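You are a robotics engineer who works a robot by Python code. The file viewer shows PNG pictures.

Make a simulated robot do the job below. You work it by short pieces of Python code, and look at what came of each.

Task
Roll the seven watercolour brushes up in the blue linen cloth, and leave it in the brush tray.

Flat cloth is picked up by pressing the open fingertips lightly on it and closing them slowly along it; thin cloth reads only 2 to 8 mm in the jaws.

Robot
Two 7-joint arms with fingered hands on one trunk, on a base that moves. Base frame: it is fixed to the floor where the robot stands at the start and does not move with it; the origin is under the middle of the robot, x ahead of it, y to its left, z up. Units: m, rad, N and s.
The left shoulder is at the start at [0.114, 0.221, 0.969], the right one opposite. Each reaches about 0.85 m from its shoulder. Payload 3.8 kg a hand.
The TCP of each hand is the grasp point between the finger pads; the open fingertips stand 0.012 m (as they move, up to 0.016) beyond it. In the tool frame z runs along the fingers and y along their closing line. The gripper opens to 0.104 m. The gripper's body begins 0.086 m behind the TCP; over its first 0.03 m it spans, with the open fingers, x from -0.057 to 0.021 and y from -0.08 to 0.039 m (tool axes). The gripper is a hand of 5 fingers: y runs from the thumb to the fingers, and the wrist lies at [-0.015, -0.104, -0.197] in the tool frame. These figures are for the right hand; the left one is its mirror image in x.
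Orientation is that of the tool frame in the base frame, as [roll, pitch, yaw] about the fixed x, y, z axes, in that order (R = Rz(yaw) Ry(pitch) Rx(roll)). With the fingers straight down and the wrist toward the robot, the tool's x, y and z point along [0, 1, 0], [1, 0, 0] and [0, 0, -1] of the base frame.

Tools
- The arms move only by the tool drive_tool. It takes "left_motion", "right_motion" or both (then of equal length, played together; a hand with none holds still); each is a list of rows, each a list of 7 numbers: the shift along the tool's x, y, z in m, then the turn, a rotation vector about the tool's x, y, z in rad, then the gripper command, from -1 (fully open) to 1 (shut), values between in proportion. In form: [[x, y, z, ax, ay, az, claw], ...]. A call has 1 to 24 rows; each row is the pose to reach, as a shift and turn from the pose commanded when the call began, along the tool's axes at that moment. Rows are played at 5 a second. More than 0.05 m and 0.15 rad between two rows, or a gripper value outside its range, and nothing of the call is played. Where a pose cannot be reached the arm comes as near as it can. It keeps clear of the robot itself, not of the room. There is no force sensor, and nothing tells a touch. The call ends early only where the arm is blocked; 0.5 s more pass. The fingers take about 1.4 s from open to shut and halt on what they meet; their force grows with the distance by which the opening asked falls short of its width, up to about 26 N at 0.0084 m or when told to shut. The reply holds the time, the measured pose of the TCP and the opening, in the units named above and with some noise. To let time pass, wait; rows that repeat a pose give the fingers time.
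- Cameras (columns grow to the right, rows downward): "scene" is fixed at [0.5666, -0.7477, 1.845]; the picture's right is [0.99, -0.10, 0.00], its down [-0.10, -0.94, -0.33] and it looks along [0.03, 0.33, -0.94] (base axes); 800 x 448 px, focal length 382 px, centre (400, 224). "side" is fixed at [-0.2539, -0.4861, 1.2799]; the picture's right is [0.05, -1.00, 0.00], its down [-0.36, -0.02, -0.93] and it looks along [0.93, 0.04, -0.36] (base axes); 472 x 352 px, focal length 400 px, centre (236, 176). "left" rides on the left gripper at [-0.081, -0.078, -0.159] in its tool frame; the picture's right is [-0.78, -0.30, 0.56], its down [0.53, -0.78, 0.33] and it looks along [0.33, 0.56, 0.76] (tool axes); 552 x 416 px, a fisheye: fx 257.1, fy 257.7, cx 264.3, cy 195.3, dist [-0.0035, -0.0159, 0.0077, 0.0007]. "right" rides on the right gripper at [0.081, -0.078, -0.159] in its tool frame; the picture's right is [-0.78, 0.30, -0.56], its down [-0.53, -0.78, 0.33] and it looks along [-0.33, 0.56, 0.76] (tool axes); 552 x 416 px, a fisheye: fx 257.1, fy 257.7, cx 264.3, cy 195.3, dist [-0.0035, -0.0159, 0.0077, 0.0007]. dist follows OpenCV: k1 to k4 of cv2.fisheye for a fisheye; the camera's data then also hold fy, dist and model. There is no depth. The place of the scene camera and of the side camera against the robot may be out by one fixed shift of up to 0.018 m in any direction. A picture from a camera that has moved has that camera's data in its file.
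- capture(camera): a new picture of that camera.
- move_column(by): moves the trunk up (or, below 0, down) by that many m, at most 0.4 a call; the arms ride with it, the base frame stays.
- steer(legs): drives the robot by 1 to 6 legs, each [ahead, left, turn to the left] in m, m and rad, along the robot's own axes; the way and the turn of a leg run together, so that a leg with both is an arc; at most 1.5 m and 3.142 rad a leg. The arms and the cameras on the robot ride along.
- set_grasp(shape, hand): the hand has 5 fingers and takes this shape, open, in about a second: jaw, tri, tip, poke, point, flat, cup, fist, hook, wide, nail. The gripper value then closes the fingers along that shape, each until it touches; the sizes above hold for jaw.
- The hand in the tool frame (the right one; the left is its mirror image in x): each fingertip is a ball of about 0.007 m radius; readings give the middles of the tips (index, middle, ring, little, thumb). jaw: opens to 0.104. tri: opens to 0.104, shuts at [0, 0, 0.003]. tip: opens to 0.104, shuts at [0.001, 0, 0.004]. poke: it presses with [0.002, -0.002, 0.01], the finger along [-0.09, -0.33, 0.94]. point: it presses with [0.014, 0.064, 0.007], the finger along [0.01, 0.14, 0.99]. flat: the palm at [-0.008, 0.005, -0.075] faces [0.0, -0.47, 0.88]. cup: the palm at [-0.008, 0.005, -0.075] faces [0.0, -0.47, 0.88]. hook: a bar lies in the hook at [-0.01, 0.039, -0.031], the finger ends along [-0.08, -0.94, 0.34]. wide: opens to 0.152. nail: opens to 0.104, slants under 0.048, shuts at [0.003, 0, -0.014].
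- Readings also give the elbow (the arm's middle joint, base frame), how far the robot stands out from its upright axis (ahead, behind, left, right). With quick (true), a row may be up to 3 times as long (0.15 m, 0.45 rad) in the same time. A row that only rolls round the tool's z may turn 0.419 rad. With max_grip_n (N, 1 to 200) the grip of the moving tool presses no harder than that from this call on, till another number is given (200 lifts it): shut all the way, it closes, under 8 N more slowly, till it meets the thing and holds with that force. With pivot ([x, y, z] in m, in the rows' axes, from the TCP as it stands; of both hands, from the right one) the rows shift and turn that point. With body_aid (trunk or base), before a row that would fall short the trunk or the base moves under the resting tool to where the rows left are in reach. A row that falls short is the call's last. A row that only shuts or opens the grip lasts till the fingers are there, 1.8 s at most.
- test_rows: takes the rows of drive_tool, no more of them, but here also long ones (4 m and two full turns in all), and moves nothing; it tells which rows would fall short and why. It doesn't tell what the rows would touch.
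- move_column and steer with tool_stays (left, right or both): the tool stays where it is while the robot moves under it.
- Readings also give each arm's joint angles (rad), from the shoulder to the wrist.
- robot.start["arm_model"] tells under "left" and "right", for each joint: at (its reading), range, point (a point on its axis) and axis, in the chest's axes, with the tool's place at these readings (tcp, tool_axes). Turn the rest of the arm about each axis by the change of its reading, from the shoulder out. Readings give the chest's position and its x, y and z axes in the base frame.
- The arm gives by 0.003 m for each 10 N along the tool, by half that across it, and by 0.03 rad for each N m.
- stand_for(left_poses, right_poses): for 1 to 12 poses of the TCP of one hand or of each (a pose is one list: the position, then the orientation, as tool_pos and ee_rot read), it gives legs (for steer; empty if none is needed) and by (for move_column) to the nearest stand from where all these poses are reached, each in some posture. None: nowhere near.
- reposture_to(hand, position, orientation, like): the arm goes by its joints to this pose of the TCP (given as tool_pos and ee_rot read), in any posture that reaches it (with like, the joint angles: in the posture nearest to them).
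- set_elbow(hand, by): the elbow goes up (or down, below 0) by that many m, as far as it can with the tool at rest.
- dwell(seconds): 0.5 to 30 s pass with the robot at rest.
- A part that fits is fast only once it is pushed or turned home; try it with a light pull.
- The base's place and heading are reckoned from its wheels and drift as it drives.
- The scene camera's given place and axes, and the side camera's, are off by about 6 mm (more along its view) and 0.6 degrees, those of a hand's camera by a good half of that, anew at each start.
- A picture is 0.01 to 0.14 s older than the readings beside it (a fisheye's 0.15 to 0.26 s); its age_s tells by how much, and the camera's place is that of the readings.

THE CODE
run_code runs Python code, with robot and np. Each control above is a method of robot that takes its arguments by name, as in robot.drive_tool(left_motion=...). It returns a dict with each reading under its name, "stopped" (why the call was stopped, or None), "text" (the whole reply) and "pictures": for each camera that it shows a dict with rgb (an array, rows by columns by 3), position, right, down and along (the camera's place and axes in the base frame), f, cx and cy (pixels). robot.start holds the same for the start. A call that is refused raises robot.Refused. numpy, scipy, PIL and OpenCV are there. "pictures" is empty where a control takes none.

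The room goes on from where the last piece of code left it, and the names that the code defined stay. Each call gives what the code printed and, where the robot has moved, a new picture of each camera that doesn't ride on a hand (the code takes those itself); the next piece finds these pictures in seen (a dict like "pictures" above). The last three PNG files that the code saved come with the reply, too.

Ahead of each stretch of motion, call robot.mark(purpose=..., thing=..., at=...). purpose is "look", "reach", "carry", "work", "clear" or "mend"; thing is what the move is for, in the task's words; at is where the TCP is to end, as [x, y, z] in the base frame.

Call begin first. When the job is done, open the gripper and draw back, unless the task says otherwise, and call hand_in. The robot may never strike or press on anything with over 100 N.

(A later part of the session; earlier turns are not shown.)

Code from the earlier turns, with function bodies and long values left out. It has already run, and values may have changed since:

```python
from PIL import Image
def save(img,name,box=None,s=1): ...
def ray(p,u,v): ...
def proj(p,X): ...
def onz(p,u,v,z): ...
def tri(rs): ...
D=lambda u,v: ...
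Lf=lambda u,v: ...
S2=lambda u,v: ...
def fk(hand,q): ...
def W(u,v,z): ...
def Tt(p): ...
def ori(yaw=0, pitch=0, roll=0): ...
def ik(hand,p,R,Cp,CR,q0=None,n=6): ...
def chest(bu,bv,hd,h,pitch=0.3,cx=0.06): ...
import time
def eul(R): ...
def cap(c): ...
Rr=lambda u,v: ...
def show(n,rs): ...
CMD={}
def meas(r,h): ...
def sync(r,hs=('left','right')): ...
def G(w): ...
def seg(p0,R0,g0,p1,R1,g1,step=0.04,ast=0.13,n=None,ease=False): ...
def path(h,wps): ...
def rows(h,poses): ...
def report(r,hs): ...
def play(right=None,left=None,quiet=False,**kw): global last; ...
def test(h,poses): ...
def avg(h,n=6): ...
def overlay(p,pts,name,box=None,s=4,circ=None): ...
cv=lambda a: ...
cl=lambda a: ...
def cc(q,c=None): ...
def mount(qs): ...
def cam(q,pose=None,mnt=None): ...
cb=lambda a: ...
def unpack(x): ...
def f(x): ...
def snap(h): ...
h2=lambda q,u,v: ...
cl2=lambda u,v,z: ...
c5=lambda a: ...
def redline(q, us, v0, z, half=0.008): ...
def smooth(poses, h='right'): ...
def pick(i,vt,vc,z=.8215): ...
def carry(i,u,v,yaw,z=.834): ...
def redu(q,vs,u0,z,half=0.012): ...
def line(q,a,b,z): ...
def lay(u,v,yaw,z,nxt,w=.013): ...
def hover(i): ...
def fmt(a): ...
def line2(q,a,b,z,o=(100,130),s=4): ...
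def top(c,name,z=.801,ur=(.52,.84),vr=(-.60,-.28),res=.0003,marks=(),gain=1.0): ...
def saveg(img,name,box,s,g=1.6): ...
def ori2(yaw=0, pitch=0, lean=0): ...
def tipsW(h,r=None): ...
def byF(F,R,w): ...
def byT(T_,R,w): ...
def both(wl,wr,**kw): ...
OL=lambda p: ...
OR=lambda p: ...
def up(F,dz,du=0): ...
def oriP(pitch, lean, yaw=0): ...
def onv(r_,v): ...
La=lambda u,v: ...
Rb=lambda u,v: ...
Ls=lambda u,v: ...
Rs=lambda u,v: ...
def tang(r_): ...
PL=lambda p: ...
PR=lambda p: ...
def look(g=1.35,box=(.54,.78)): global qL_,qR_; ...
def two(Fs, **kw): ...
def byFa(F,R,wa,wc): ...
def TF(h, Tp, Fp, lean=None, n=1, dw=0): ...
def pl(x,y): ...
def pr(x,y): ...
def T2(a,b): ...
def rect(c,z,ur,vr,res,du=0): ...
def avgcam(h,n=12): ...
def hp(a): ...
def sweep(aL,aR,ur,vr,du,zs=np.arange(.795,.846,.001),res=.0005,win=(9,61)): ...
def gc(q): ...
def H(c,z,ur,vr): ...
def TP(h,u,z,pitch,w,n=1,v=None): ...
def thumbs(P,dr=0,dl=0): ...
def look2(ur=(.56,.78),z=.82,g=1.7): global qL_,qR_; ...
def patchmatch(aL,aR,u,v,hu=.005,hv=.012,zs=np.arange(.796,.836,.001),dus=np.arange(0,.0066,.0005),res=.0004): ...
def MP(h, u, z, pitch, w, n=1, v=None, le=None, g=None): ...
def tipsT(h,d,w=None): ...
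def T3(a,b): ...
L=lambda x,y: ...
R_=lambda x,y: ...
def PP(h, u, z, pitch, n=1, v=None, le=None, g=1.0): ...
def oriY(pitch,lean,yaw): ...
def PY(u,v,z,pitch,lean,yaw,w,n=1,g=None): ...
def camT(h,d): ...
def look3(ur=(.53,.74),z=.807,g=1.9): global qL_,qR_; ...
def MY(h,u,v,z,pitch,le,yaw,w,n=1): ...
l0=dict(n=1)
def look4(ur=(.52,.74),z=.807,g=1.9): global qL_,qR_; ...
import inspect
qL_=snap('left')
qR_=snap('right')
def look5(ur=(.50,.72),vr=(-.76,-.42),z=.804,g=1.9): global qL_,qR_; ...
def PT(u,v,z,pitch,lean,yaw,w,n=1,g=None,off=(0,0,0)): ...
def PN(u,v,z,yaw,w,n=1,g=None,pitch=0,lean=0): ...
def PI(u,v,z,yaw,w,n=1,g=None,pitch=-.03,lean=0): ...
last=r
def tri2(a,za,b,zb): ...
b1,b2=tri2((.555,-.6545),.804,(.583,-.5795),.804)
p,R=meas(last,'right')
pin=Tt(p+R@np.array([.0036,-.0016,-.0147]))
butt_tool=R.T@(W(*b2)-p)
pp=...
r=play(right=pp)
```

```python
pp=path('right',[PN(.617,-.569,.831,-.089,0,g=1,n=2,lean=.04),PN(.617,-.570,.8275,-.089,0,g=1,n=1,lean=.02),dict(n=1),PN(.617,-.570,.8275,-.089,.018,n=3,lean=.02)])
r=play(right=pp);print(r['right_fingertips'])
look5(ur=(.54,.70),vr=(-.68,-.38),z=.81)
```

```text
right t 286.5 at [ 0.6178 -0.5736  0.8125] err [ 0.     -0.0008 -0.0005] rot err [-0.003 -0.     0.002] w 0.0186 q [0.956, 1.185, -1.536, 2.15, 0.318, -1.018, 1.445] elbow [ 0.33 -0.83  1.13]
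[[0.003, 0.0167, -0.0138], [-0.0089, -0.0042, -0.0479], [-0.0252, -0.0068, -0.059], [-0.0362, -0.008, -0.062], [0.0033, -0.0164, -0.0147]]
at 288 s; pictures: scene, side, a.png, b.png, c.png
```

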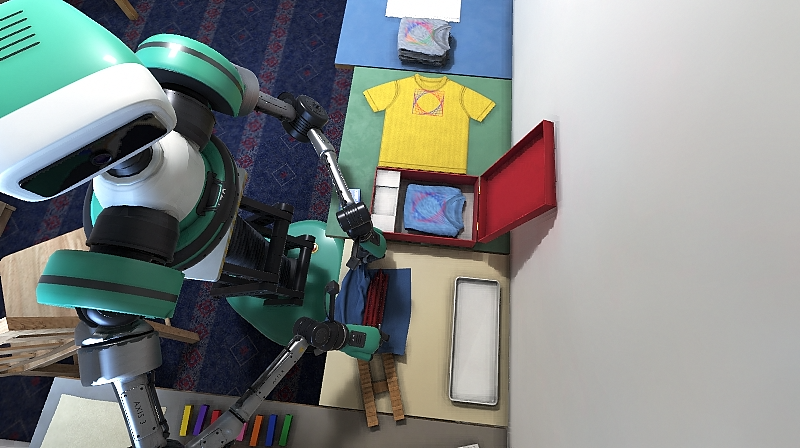

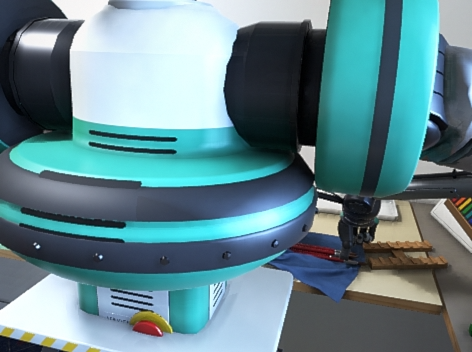

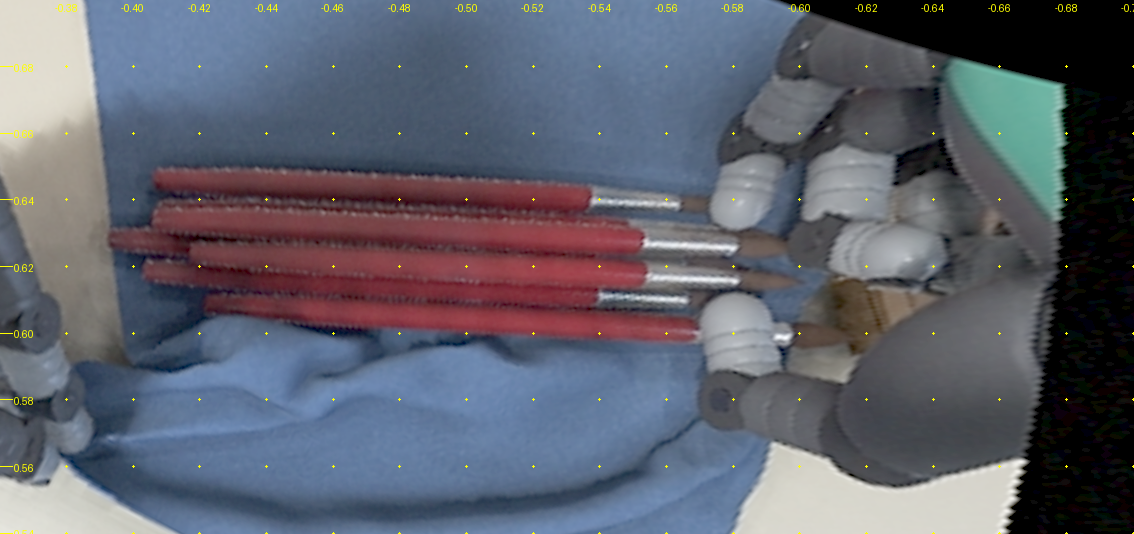

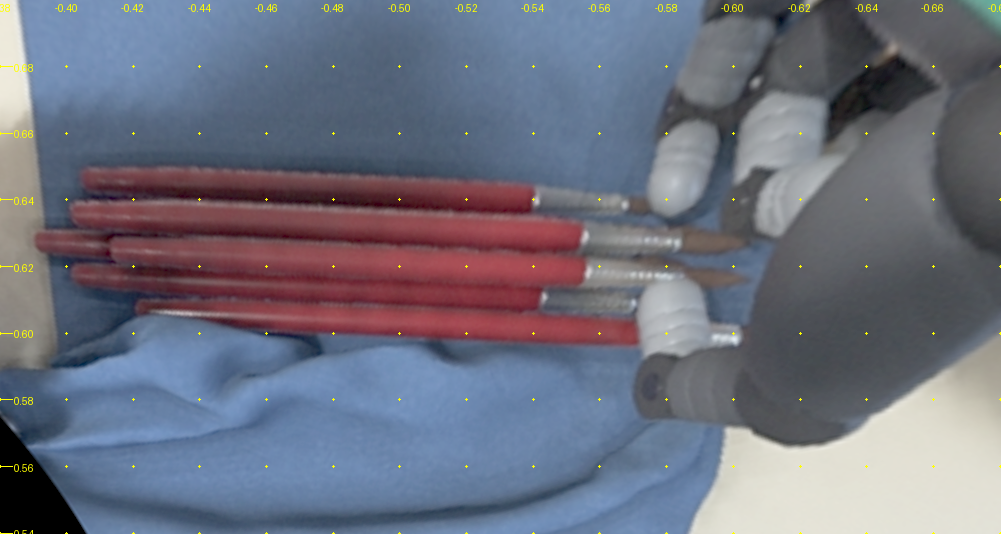

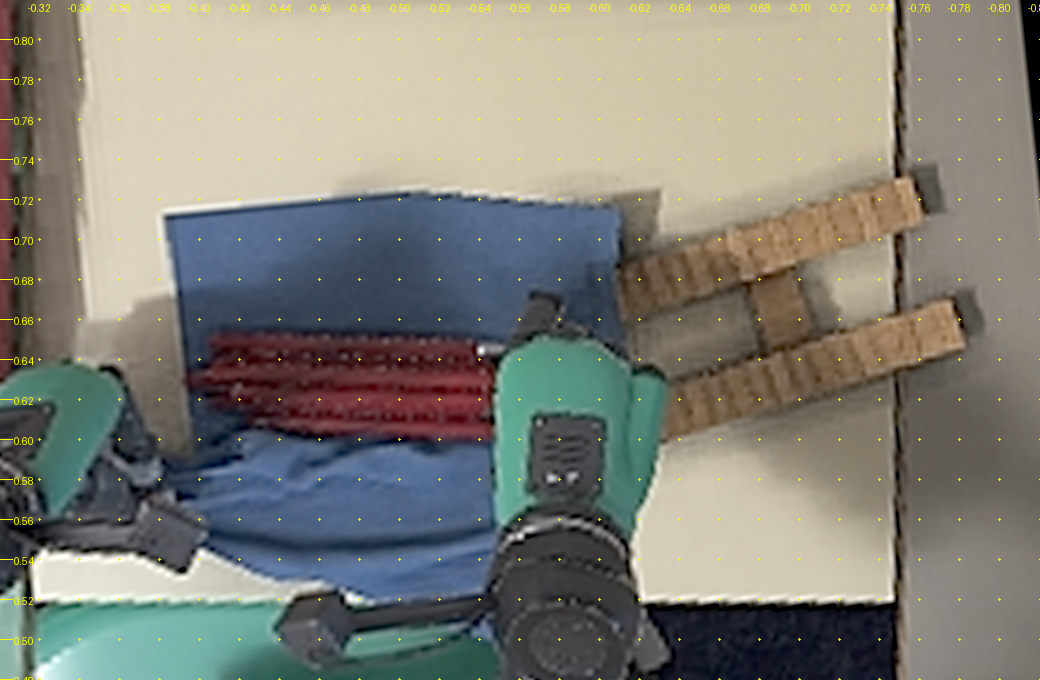

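```python
cL=cam(qL_);cR=cam(qR_)
top(cL,'a.png',z=.806,ur=(.51,.63),vr=(-.50,-.34),res=.00015,gain=2.2)
top(cR,'b.png',z=.806,ur=(.51,.63),vr=(-.50,-.34),res=.00015,gain=2.2)
im=np.clip(255*(cL['rgb']/255.)**(1/1.8),0,255).astype(np.uint8)
Image.fromarray(im).resize((1104,832),Image.BICUBIC).save('c.png')
print(Tt(CMD['left'][0]),[Tt(x).round(4).tolist() for x in tipsW('left')])
```

```text
[ 0.5711 -0.3727  0.8174] [[0.5721, -0.3835, 0.8147], [0.5685, -0.3648, 0.8114], [0.5978, -0.3379, 0.8734], [0.5975, -0.3263, 0.8758], [0.564, -0.3735, 0.8166]]
at 288 s; pictures: a.png, b.png, c.png
```

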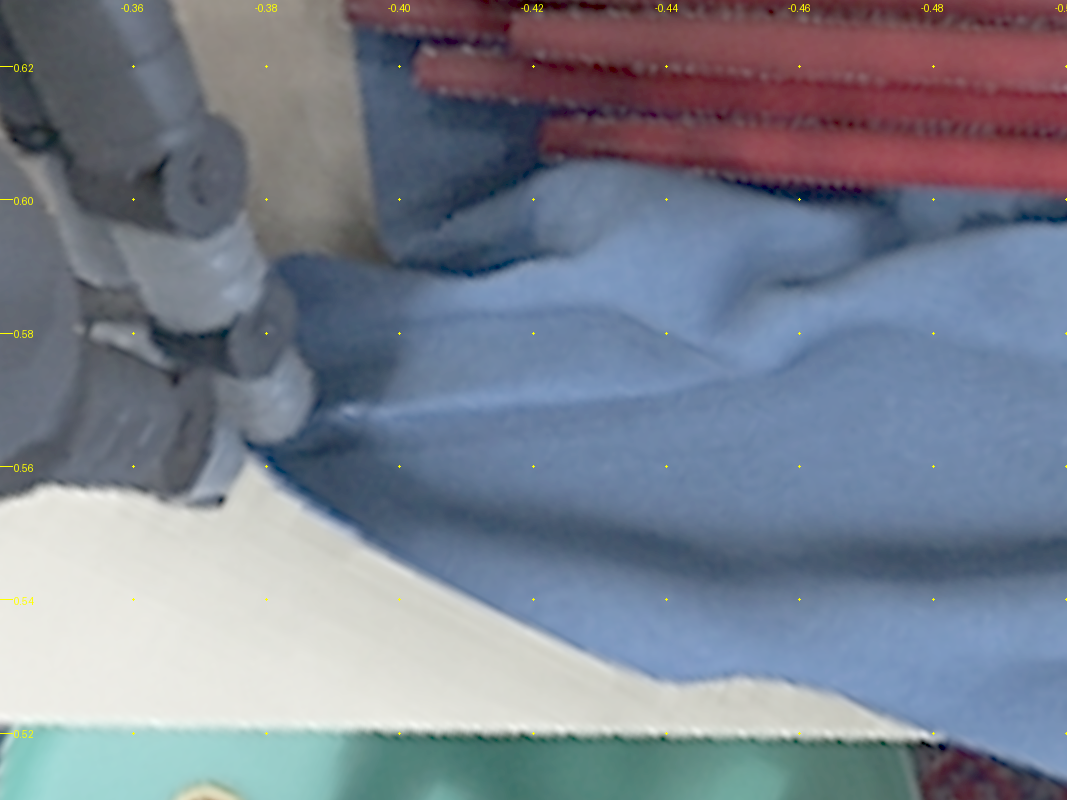

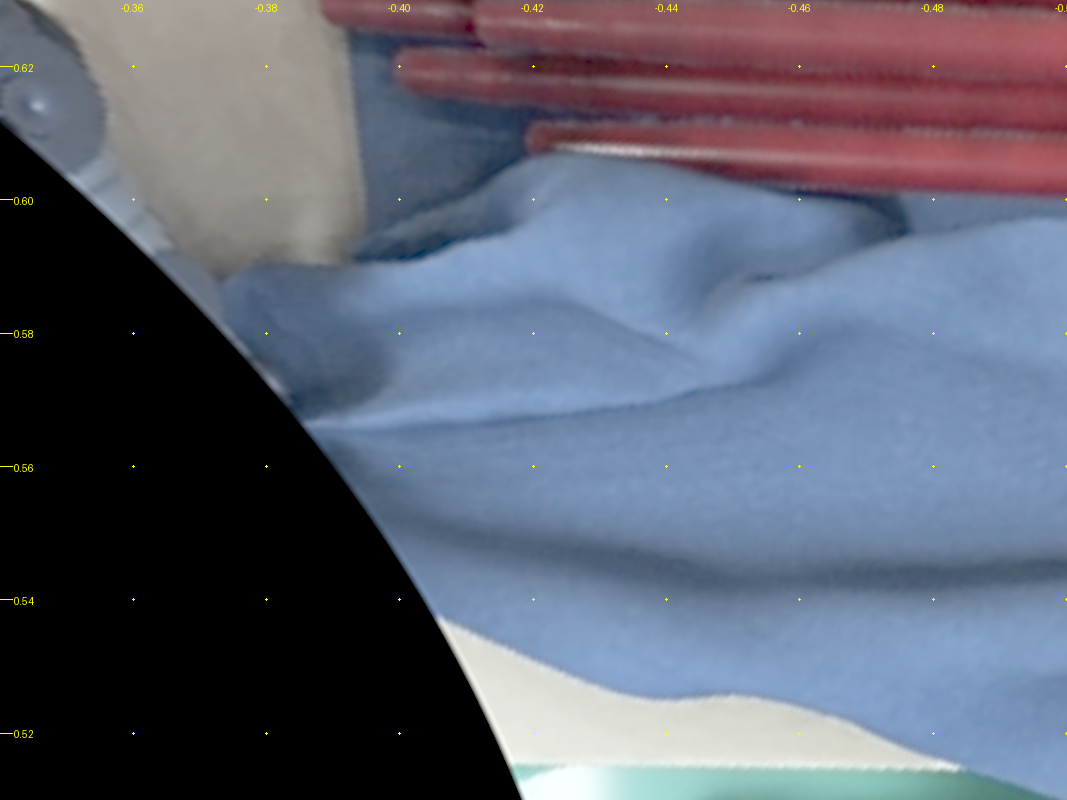

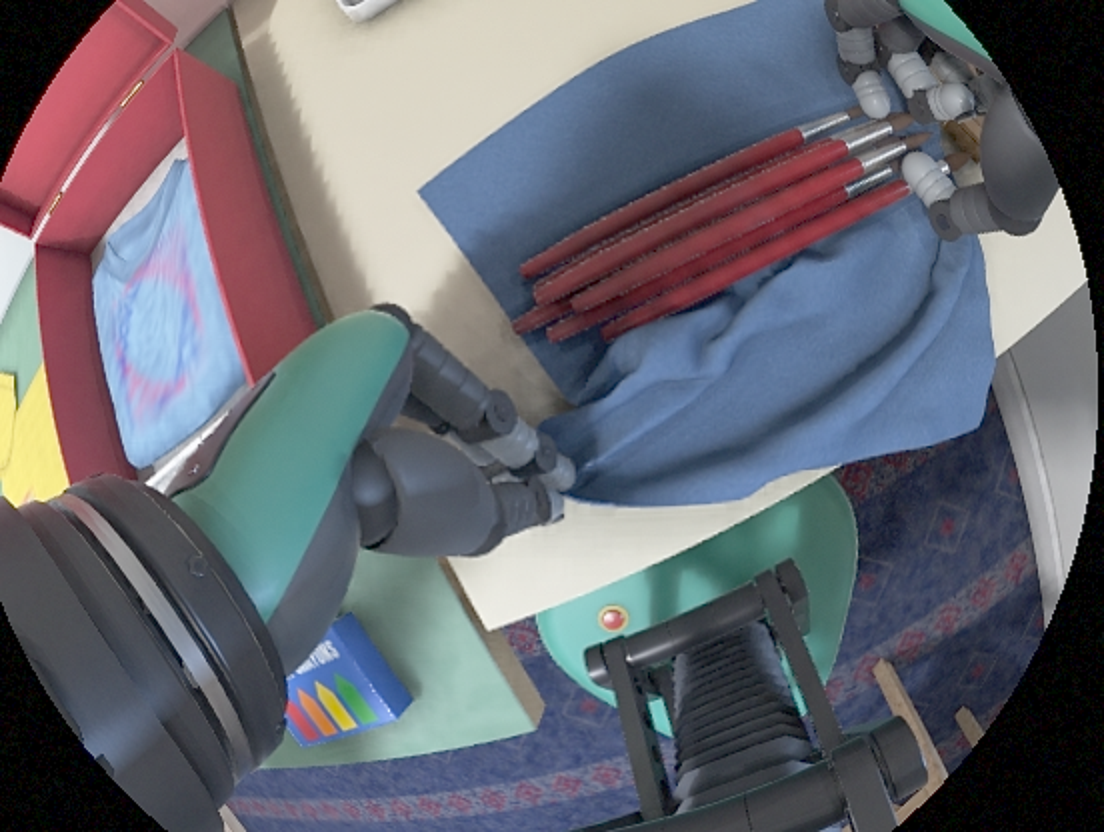

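```python
robot.mark(purpose='mend',thing='blue linen cloth',at=W(.508,-.392,.82).tolist())
pl=path('left',[dict(p=CMD['left'][0]+W(-.012,-.004,.004),n=1),dict(p=CMD['left'][0]+W(-.062,-.02,.004),n=6)]);test('left',pl)
pr=path('right',[PN(.617,-.571,.845,-.089,.02,n=2,lean=.02),PY(.66,-.575,.865,.1,.1,-.05,.03,n=5)]);test('right',pr)
```

```text
every row is in reach
left fingertips at the last pose, as now bent (base frame): [[0.416, -0.499, 0.818], [0.417, -0.481, 0.816], [0.45, -0.46, 0.878], [0.453, -0.448, 0.88], [0.41, -0.487, 0.821]]
every row is in reach
right fingertips at the last pose, as now bent (base frame): [[0.545, -0.703, 0.881], [0.524, -0.713, 0.916], [0.518, -0.729, 0.922], [0.514, -0.74, 0.927], [0.513, -0.694, 0.886]]
at 288 s; pictures: scene, side
```

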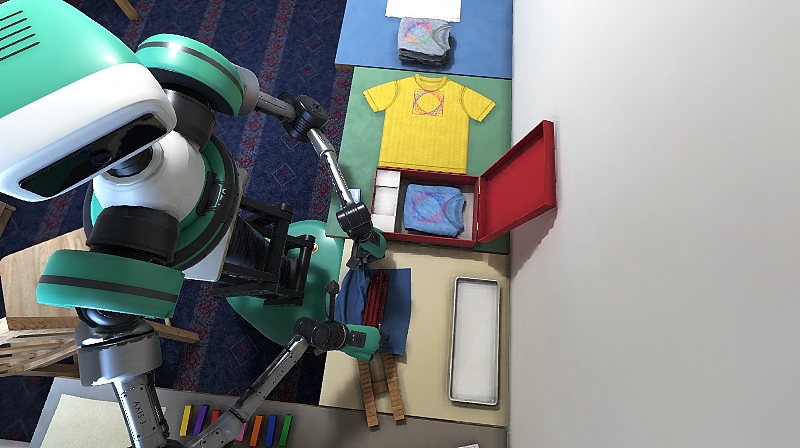

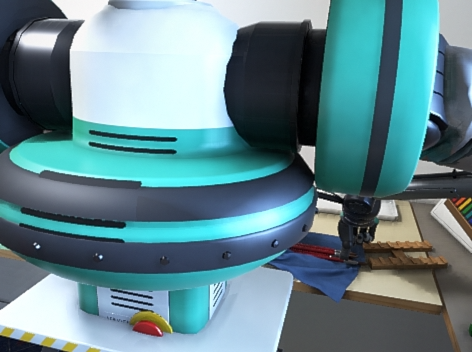

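```python
def camgap(pl,pr):
    out=[]
    n=max(len(pl),len(pr));pl=pl+[pl[-1]]*(n-len(pl));pr=pr+[pr[-1]]*(n-len(pr))
    for a,b in zip(pl,pr):
        ca=a[0]+a[1]@np.array([-.081,-.078,-.159]);cb=b[0]+b[1]@np.array([.081,-.078,-.159])
        out.append(round(float(np.linalg.norm(ca-cb)),3))
    return out
pr=path('right',[PN(.617,-.574,.845,-.089,.02,n=2,lean=.06),PY(.65,-.585,.865,.1,.2,-.05,.03,n=5)])
print(camgap(pl,pr))
if min(camgap(pl,pr))>.062:
    r=play(right=pr,left=pl,max_grip_n=14)
    look5(ur=(.46,.74),vr=(-.68,-.34),z=.805)
```

```text
[0.069, 0.066, 0.067, 0.074, 0.086, 0.101, 0.118]
right t 293.9 at [ 0.65   -0.5849  0.8692] err [-0.0003  0.0008  0.0008] rot err [ 0.004 -0.001  0.003] w 0.0298 q [1.091, 1.272, -1.436, 2.073, 0.841, -0.85, 1.133] elbow [ 0.33 -0.84  1.17]
left t 293.9 at [ 0.5079 -0.3928  0.8211] err [-0.0012 -0.0001 -0.0003] rot err [-0.003  0.001 -0.   ] w 0.0 q [0.511, 0.354, -1.059, 1.99, 0.482, -1.695, 1.265] elbow [ 0.38 -0.05  0.97]
at 294 s; pictures: scene, side, a.png, b.png, c.png
```

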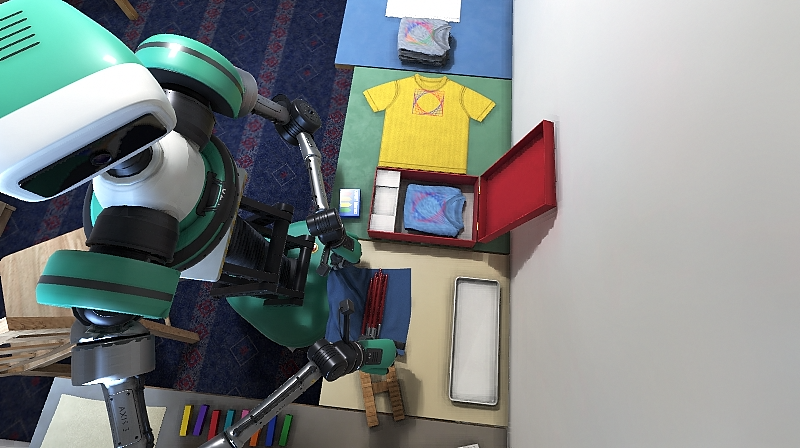

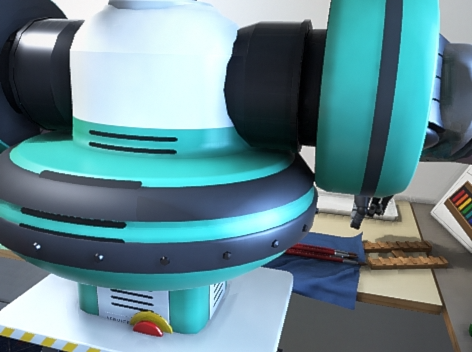

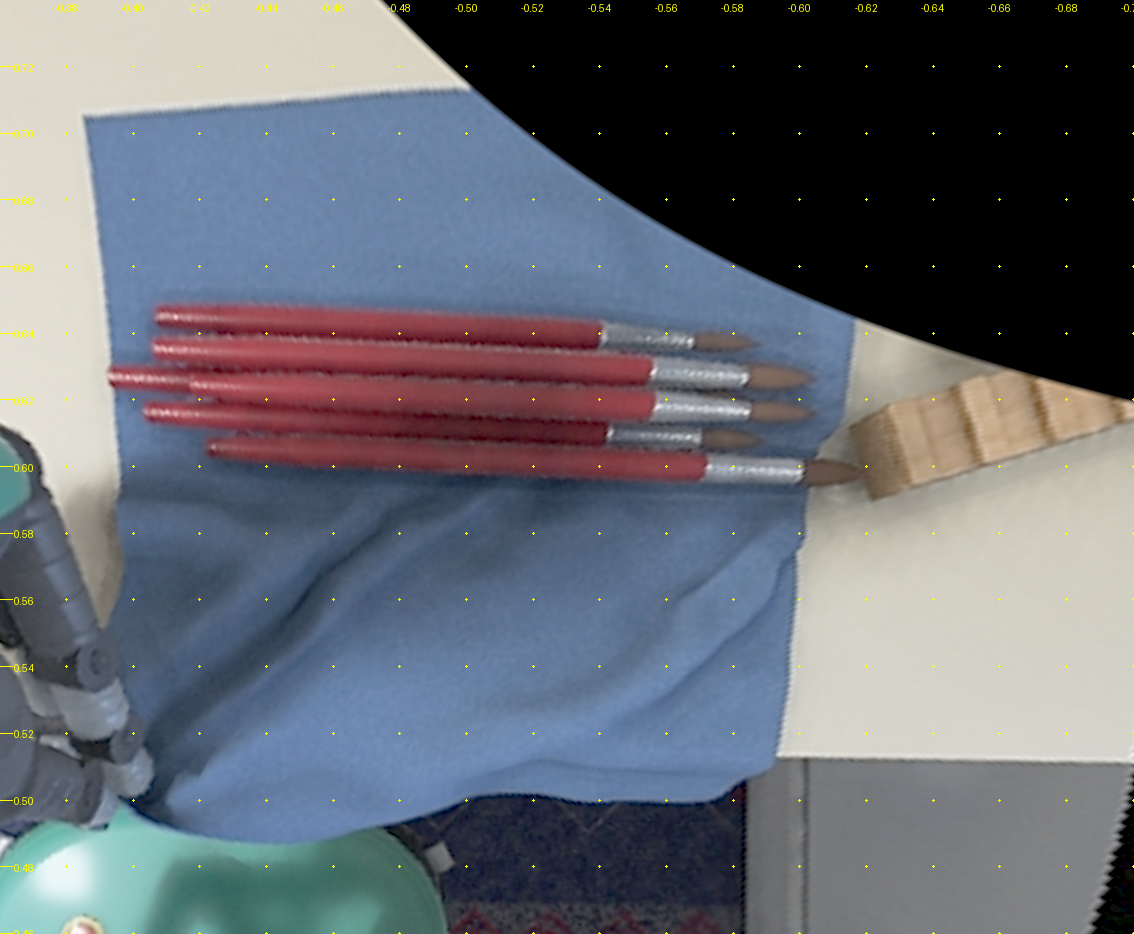

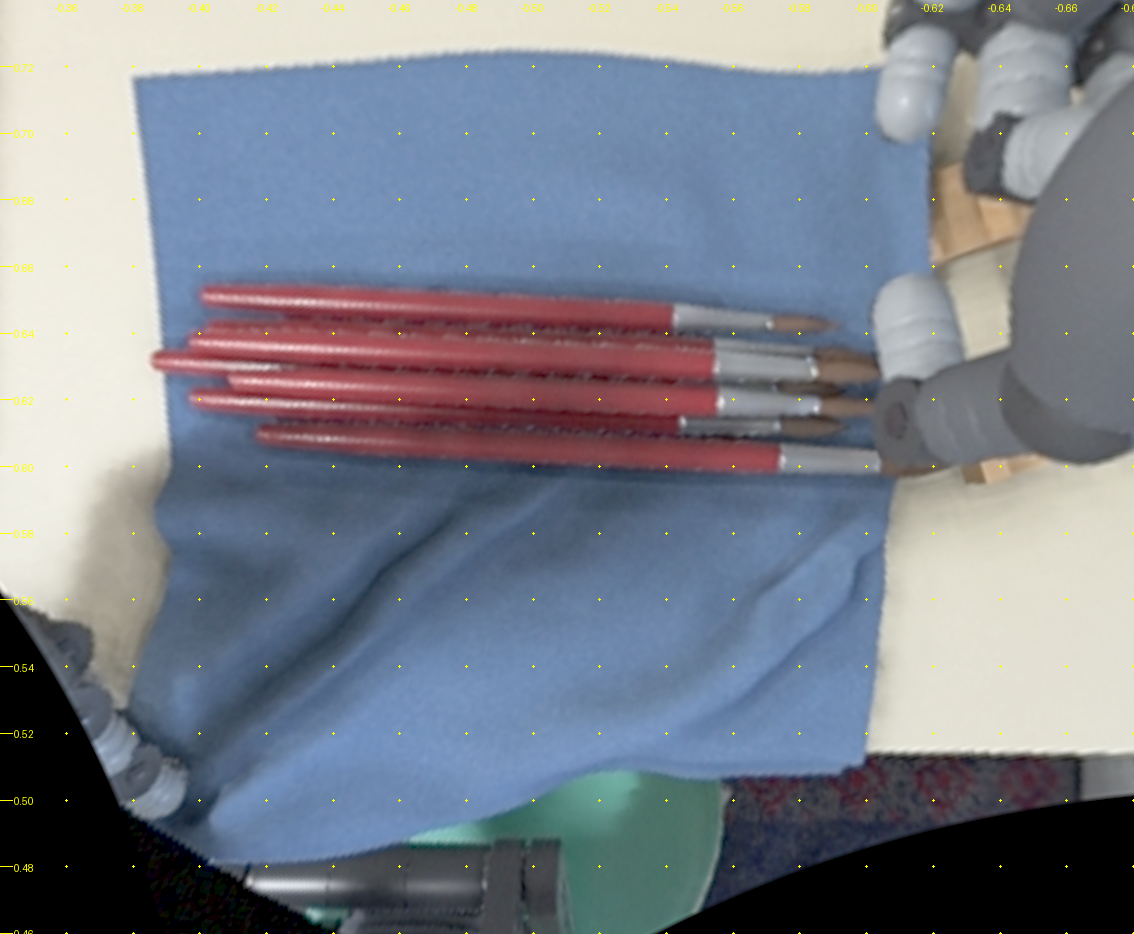

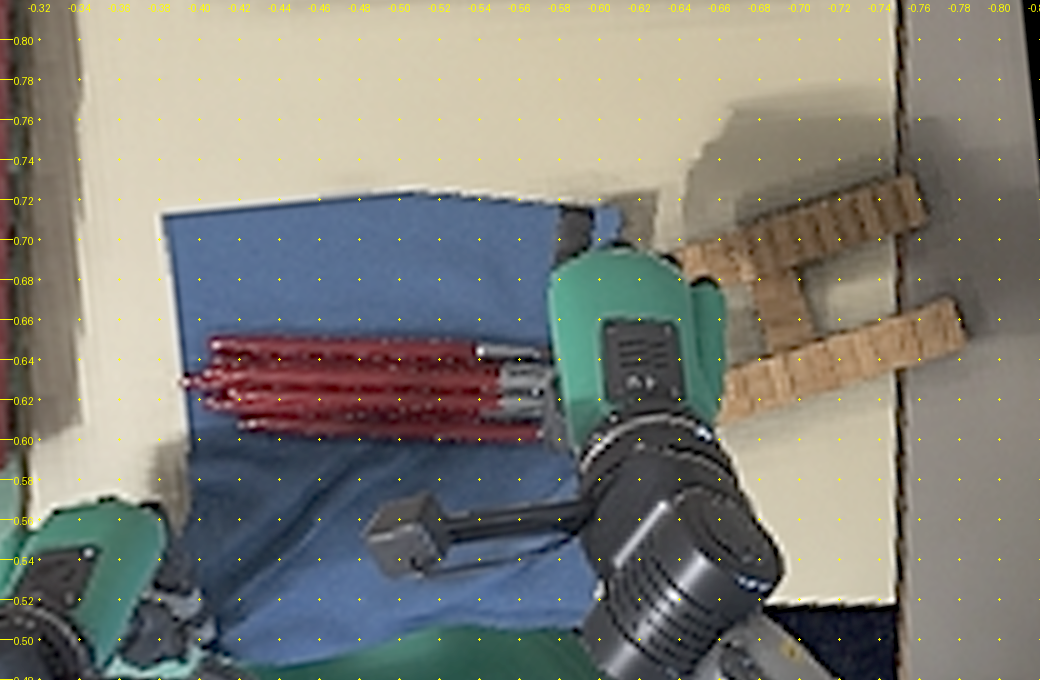

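```python
import linecache
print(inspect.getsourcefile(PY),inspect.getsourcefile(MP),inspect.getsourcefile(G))
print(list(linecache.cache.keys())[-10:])
```

```text
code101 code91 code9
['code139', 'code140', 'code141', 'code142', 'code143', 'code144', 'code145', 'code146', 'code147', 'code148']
at 294 s; pictures: none, as the robot has not moved
```

```python
pl0=Tt(CMD['left'][0])
wl=[dict(g=G(.028),n=2),dict(p=CMD['left'][0]+W(.0,.004,.02),n=1),
    MY('left',.60,-.405,.862,.35,.15,-.10,.02,n=3),MY('left',.685,-.414,.846,.18,.15,-.2,.012,n=3),MY('left',.701,-.415,.822,.15,.15,-.2,.012,n=2)]
wr=[MY('right',.70,-.59,.866,.12,.2,.05,.06,n=3),MY('right',.703,-.585,.86,.15,.18,.15,.03,n=3),MY('right',.705,-.577,.845,.15,.15,.2,.012,n=3),MY('right',.706,-.575,.822,.15,.15,.2,.012,n=2)]
dl=[MY('left',.701,-.415,.807,.15,.15,-.2,.012,n=2),MY('left',.761,-.379,.807,.15,.15,-.2,.012,n=6)]
dr=[MY('right',.706,-.575,.807,.15,.15,.2,.012,n=2),MY('right',.766,-.541,.807,.15,.15,.2,.012,n=6)]
a=path('left',wl+dl);b=path('right',wr+dr)
print(camgap(a,b));test('left',a);test('right',b)
print(tipsT('left',dl[0]),tipsT('right',dr[0]))
```

```text
[0.122, 0.127, 0.128, 0.115, 0.103, 0.092, 0.081, 0.071, 0.063, 0.061, 0.059, 0.059, 0.059, 0.06, 0.06, 0.06, 0.061, 0.061, 0.061]
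every row is in reach
left fingertips at the last pose, as now bent (base frame): [[0.65, -0.539, 0.812], [0.655, -0.522, 0.809], [0.671, -0.499, 0.876], [0.675, -0.487, 0.879], [0.646, -0.527, 0.812]]
every row is in reach
right fingertips at the last pose, as now bent (base frame): [[0.65, -0.68, 0.825], [0.628, -0.695, 0.861], [0.626, -0.712, 0.867], [0.626, -0.724, 0.871], [0.605, -0.679, 0.833]]
[[0.6979, -0.4321, 0.8096], [0.701, -0.415, 0.807], [0.6744, -0.4183, 0.8132]] [[0.7029, -0.5579, 0.8096], [0.706, -0.575, 0.807], [0.6794, -0.5717, 0.8132]]
at 294 s; pictures: scene, side
```

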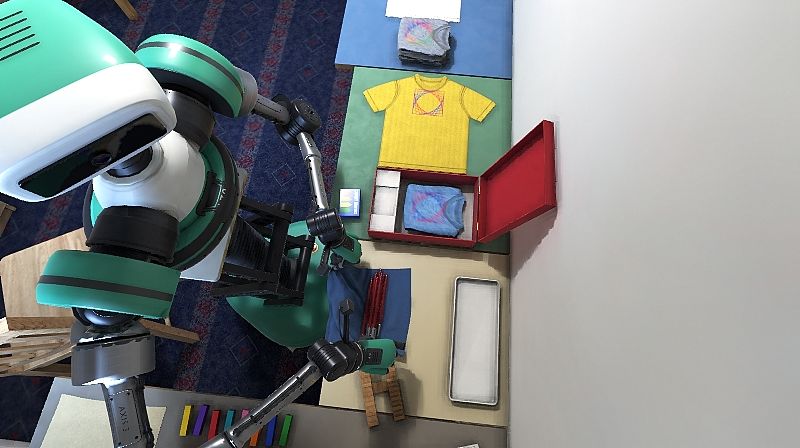

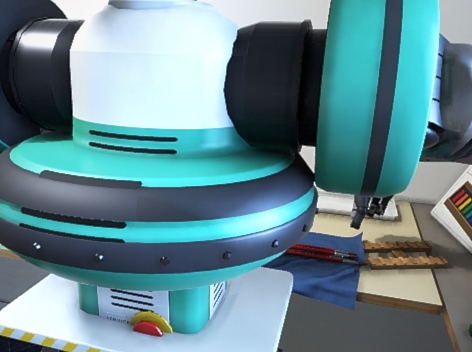

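```python
def IY(u,v,z,pitch,le,yaw,w,n=1): return PT(u,v,z,pitch,le,yaw,w,n,off=(.0005,w/2+.007,.003))
wr=[IY(.69,-.583,.868,.2,.2,.0,.052,n=3),IY(.70,-.578,.858,.35,.17,.05,.054,n=3),IY(.705,-.572,.84,.45,.15,.1,.054,n=3),IY(.706,-.57,.822,.45,.15,.1,.054,n=2)]
dr=[IY(.706,-.57,.807,.45,.15,.1,.054,n=2),IY(.766,-.536,.807,.45,.15,.1,.054,n=6)]
a=path('left',wl+dl);b=path('right',wr+dr)
print(camgap(a,b));test('right',b)
print(Tt(dr[0]['p']+dr[0]['R']@np.array([0,-.035,.002])))
```

```text
[0.125, 0.132, 0.135, 0.125, 0.115, 0.107, 0.098, 0.089, 0.08, 0.077, 0.074, 0.074, 0.074, 0.074, 0.074, 0.074, 0.075, 0.075, 0.075]
every row is in reach
right fingertips at the last pose, as now bent (base frame): [[0.635, -0.683, 0.828], [0.624, -0.698, 0.868], [0.622, -0.715, 0.874], [0.622, -0.727, 0.879], [0.595, -0.679, 0.848]]
[ 0.6446 -0.5768  0.8378]
at 294 s; pictures: scene, side
```

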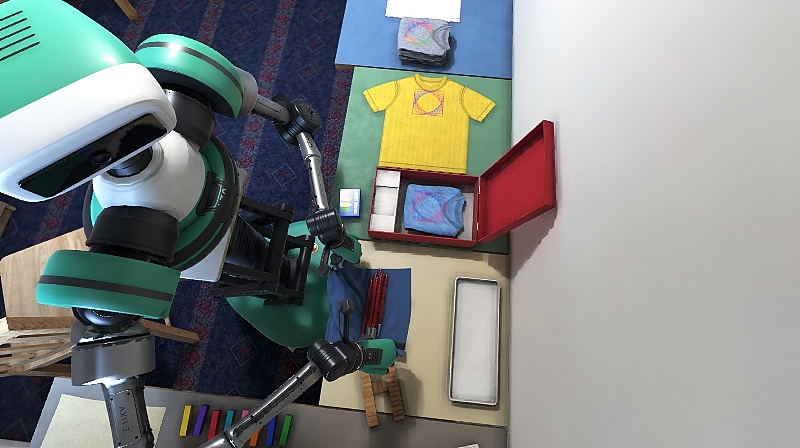

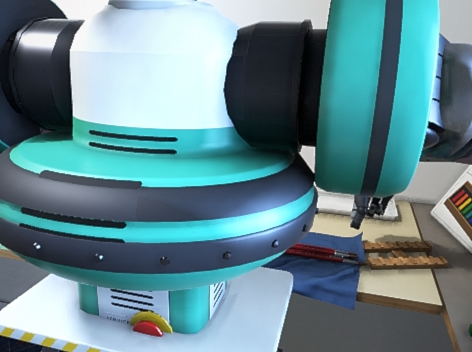

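```python
robot.mark(purpose='mend',thing='far edge of the blue linen cloth',at=W(.70,-.42,.825).tolist())
r=both(wl,wr,max_grip_n=26)
def look6(ur=(.50,.82),vr=(-.66,-.32),z=.804,g=1.8,res=.00032):
    global qL_,qR_
    time.sleep(.4);qL_=snap('left');qR_=snap('right')
    top(cam(qL_),'a.png',z=z,ur=ur,vr=vr,res=res,gain=g)
    top(cam(qR_),'b.png',z=z,ur=ur,vr=vr,res=res,gain=g)
    top(cap('scene'),'c.png',z=z,ur=(.48,.86),vr=(-.80,-.28),res=.0005,gain=1.5)
look6(ur=(.48,.76))
```

```text
right t 296.7 at [ 0.6765 -0.5746  0.8383] err [-0.0003 -0.0008 -0.0011] rot err [-0.004  0.001 -0.003] w 0.0538 q [1.213, 0.955, -1.48, 1.634, 1.295, -1.093, 0.658] elbow [ 0.4  -0.8   1.14]
left t 296.7 at [ 0.6876 -0.421   0.8304] err [ 0.     -0.0004  0.0012] rot err [-0.003  0.003 -0.001] w 0.0113 q [0.761, 0.234, -1.051, 1.569, 0.41, -1.307, 0.922] elbow [ 0.44 -0.09  1.01]
left tips [[0.6965, -0.4312, 0.8255], [0.7001, -0.4148, 0.8219], [0.6764, -0.4178, 0.8286]] [[-0.0083, 0.0113, 0.0033], [0.0088, 0.0121, 0.0042], [0.0008, -0.0113, 0.0022]]
right tips [[0.7123, -0.5716, 0.8332], [0.6946, -0.5881, 0.8827], [0.6496, -0.5782, 0.8633]] [[0.0002, 0.0346, -0.0099], [-0.0089, -0.0042, -0.0479], [-0.0001, -0.0352, -0.0097]]
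at 297 s; pictures: scene, side, a.png, b.png, c.png
```

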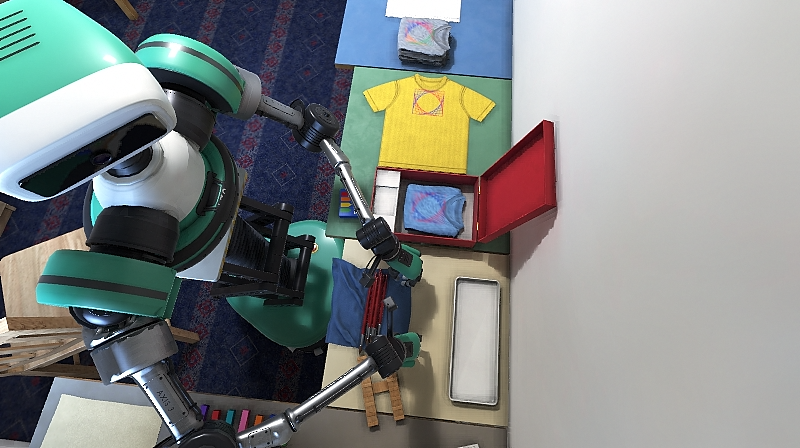

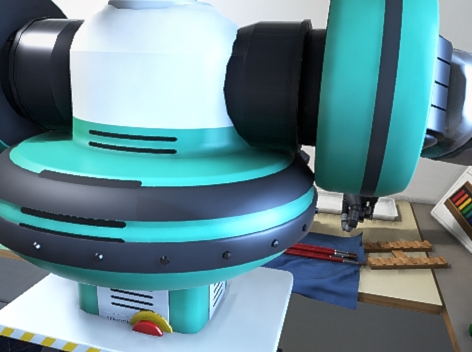

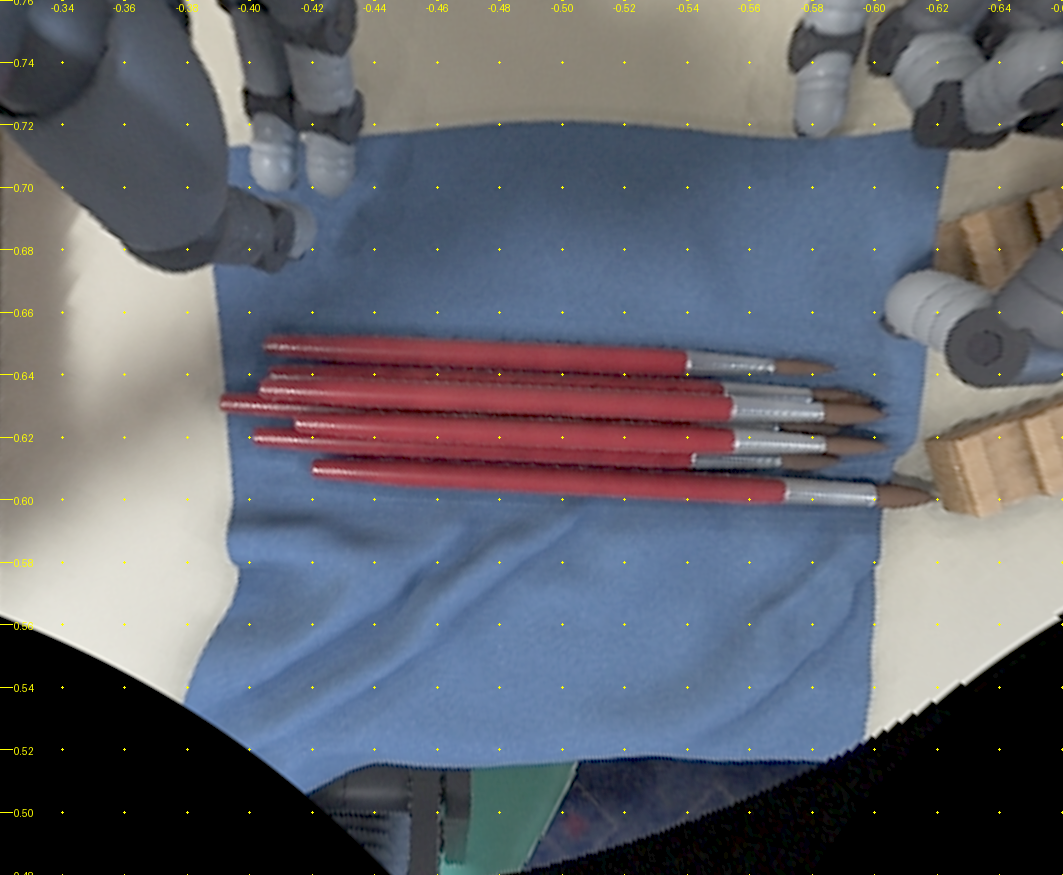

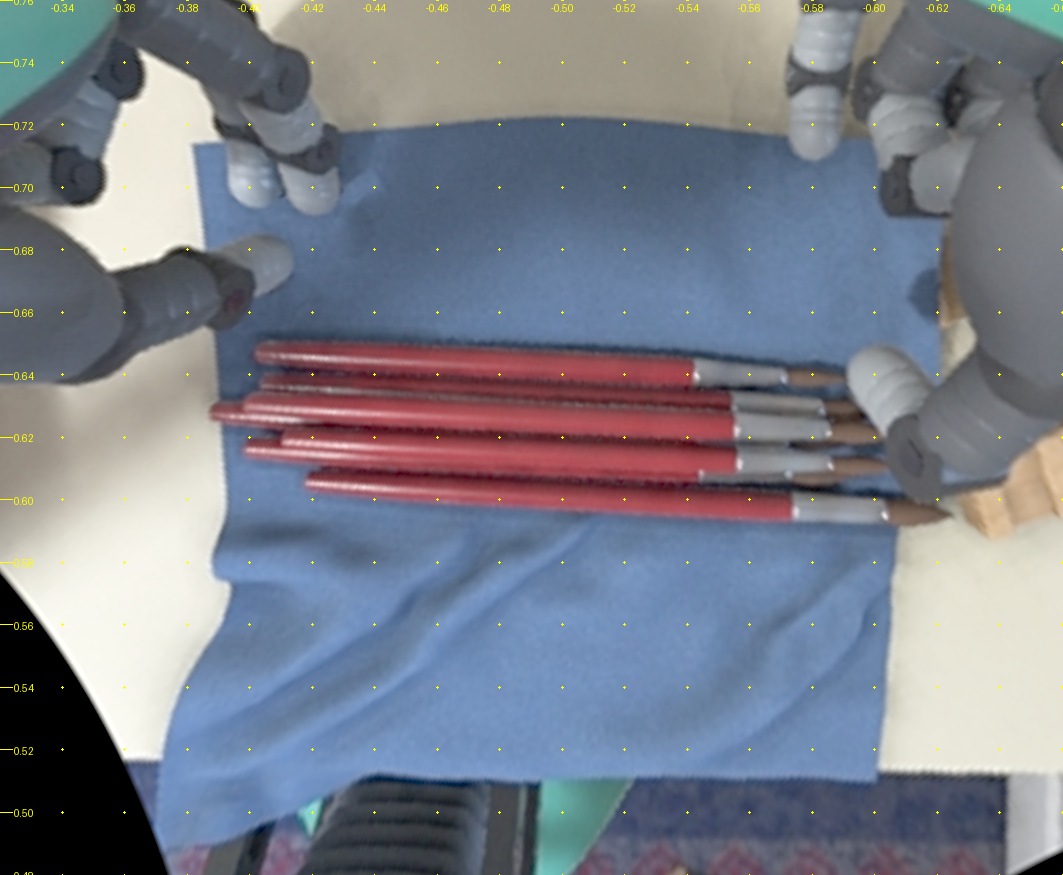

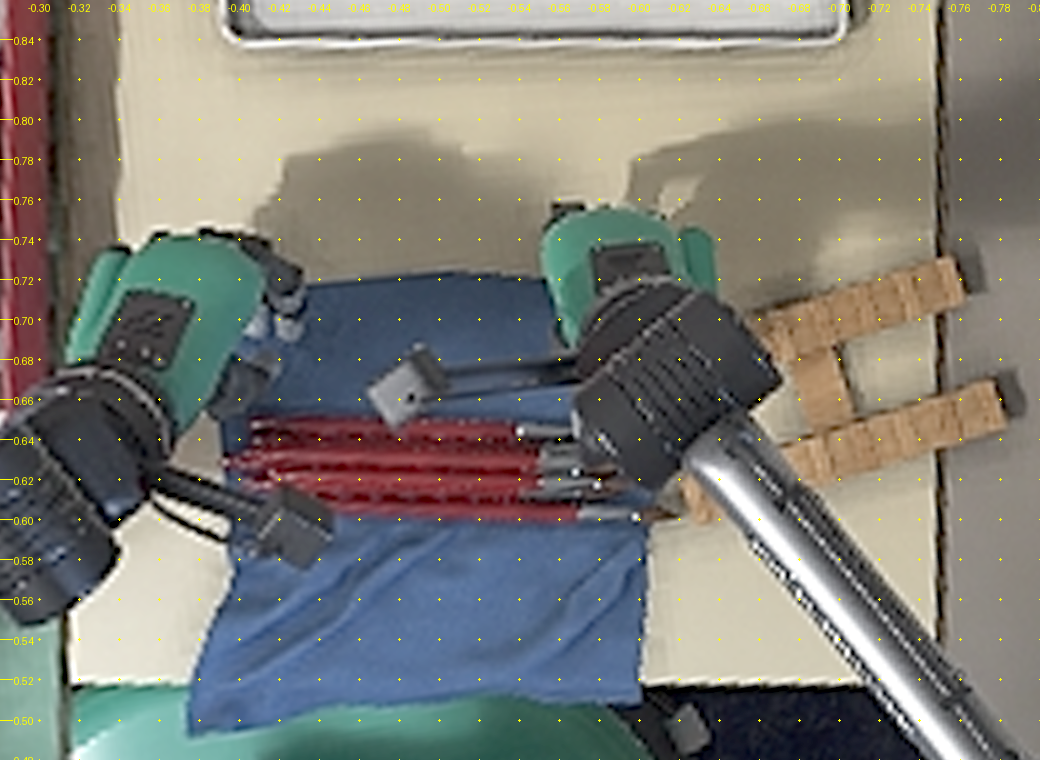

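```python
def IY(u,v,z,pitch,le,yaw,w,n=1,zt=0.): return PT(u,v,z,pitch,le,yaw,w,n,off=(.0,w/2+.008,zt))
w1=[IY(.704,-.57,.818,.28,.2,.15,.08,n=3)];w0=[MY('left',.701,-.415,.816,.15,.15,-.2,.012,n=3)]
print(camgap(path('left',w0),path('right',w1)))
r=both(w0,w1)
ft=np.array(r['right_fingertips'][0]);print(ft)
def IY2(u,v,z,n=1): return PT(u,v,z,.28,.2,.15,.08,n,off=ft)
r=both([MY('left',.701,-.415,.8072,.15,.15,-.2,.012,n=2),l0],[IY2(.704,-.57,.8072,n=2),l0])
look6(ur=(.48,.76))
```

```text
[0.068, 0.067, 0.07]
right t 298.0 at [ 0.658  -0.5747  0.831 ] err [-0.0004  0.0022 -0.0003] rot err [-0.004  0.002  0.002] w 0.0803 q [1.127, 1.112, -1.478, 1.819, 1.169, -0.869, 0.709] elbow [ 0.37 -0.82  1.15]
left t 298.0 at [ 0.6873 -0.4206  0.8229] err [-0.0002 -0.0001 -0.0003] rot err [-0.003  0.003 -0.001] w 0.0123 q [0.754, 0.236, -1.052, 1.557, 0.405, -1.29, 0.92] elbow [ 0.44 -0.09  1.01]
left tips [[0.6981, -0.432, 0.8181], [0.7011, -0.4148, 0.8163], [0.6734, -0.4177, 0.8219]] [[-0.0086, 0.0132, 0.0045], [0.009, 0.013, 0.0037], [0.0005, -0.0141, 0.0034]]
right tips [[0.7019, -0.5699, 0.815], [0.6695, -0.5937, 0.8758], [0.6121, -0.5824, 0.8418]] [[-0.0003, 0.0469, 0.0035], [-0.0089, -0.0042, -0.0479], [0.0009, -0.0477, 0.003]]
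[-0.0003  0.0469  0.0035]
right t 299.1 at [ 0.6595 -0.5763  0.8248] err [-0.0009  0.0007  0.0013] rot err [-0.008  0.004 -0.   ] w 0.0813 q [1.119, 1.103, -1.48, 1.801, 1.164, -0.852, 0.703] elbow [ 0.37 -0.82  1.14]
left t 299.1 at [ 0.6867 -0.4213  0.8149] err [-0.0008 -0.0007  0.0005] rot err [-0.003  0.003 -0.001] w 0.0123 q [0.745, 0.23, -1.058, 1.536, 0.396, -1.267, 0.916] elbow [ 0.44 -0.09  1.  ]
left tips [[0.6981, -0.432, 0.8093], [0.7011, -0.4148, 0.8075], [0.6734, -0.4177, 0.8131]] [[-0.0086, 0.0132, 0.0045], [0.009, 0.013, 0.0037], [0.0005, -0.0141, 0.0034]]
right tips [[0.703, -0.5699, 0.8063], [0.6715, -0.5938, 0.8681], [0.6134, -0.5828, 0.8327]] [[-0.0003, 0.0462, 0.0047], [-0.0089, -0.0042, -0.0479], [0.0004, -0.0481, 0.0044]]
at 299 s; pictures: scene, side, a.png, b.png, c.png
```

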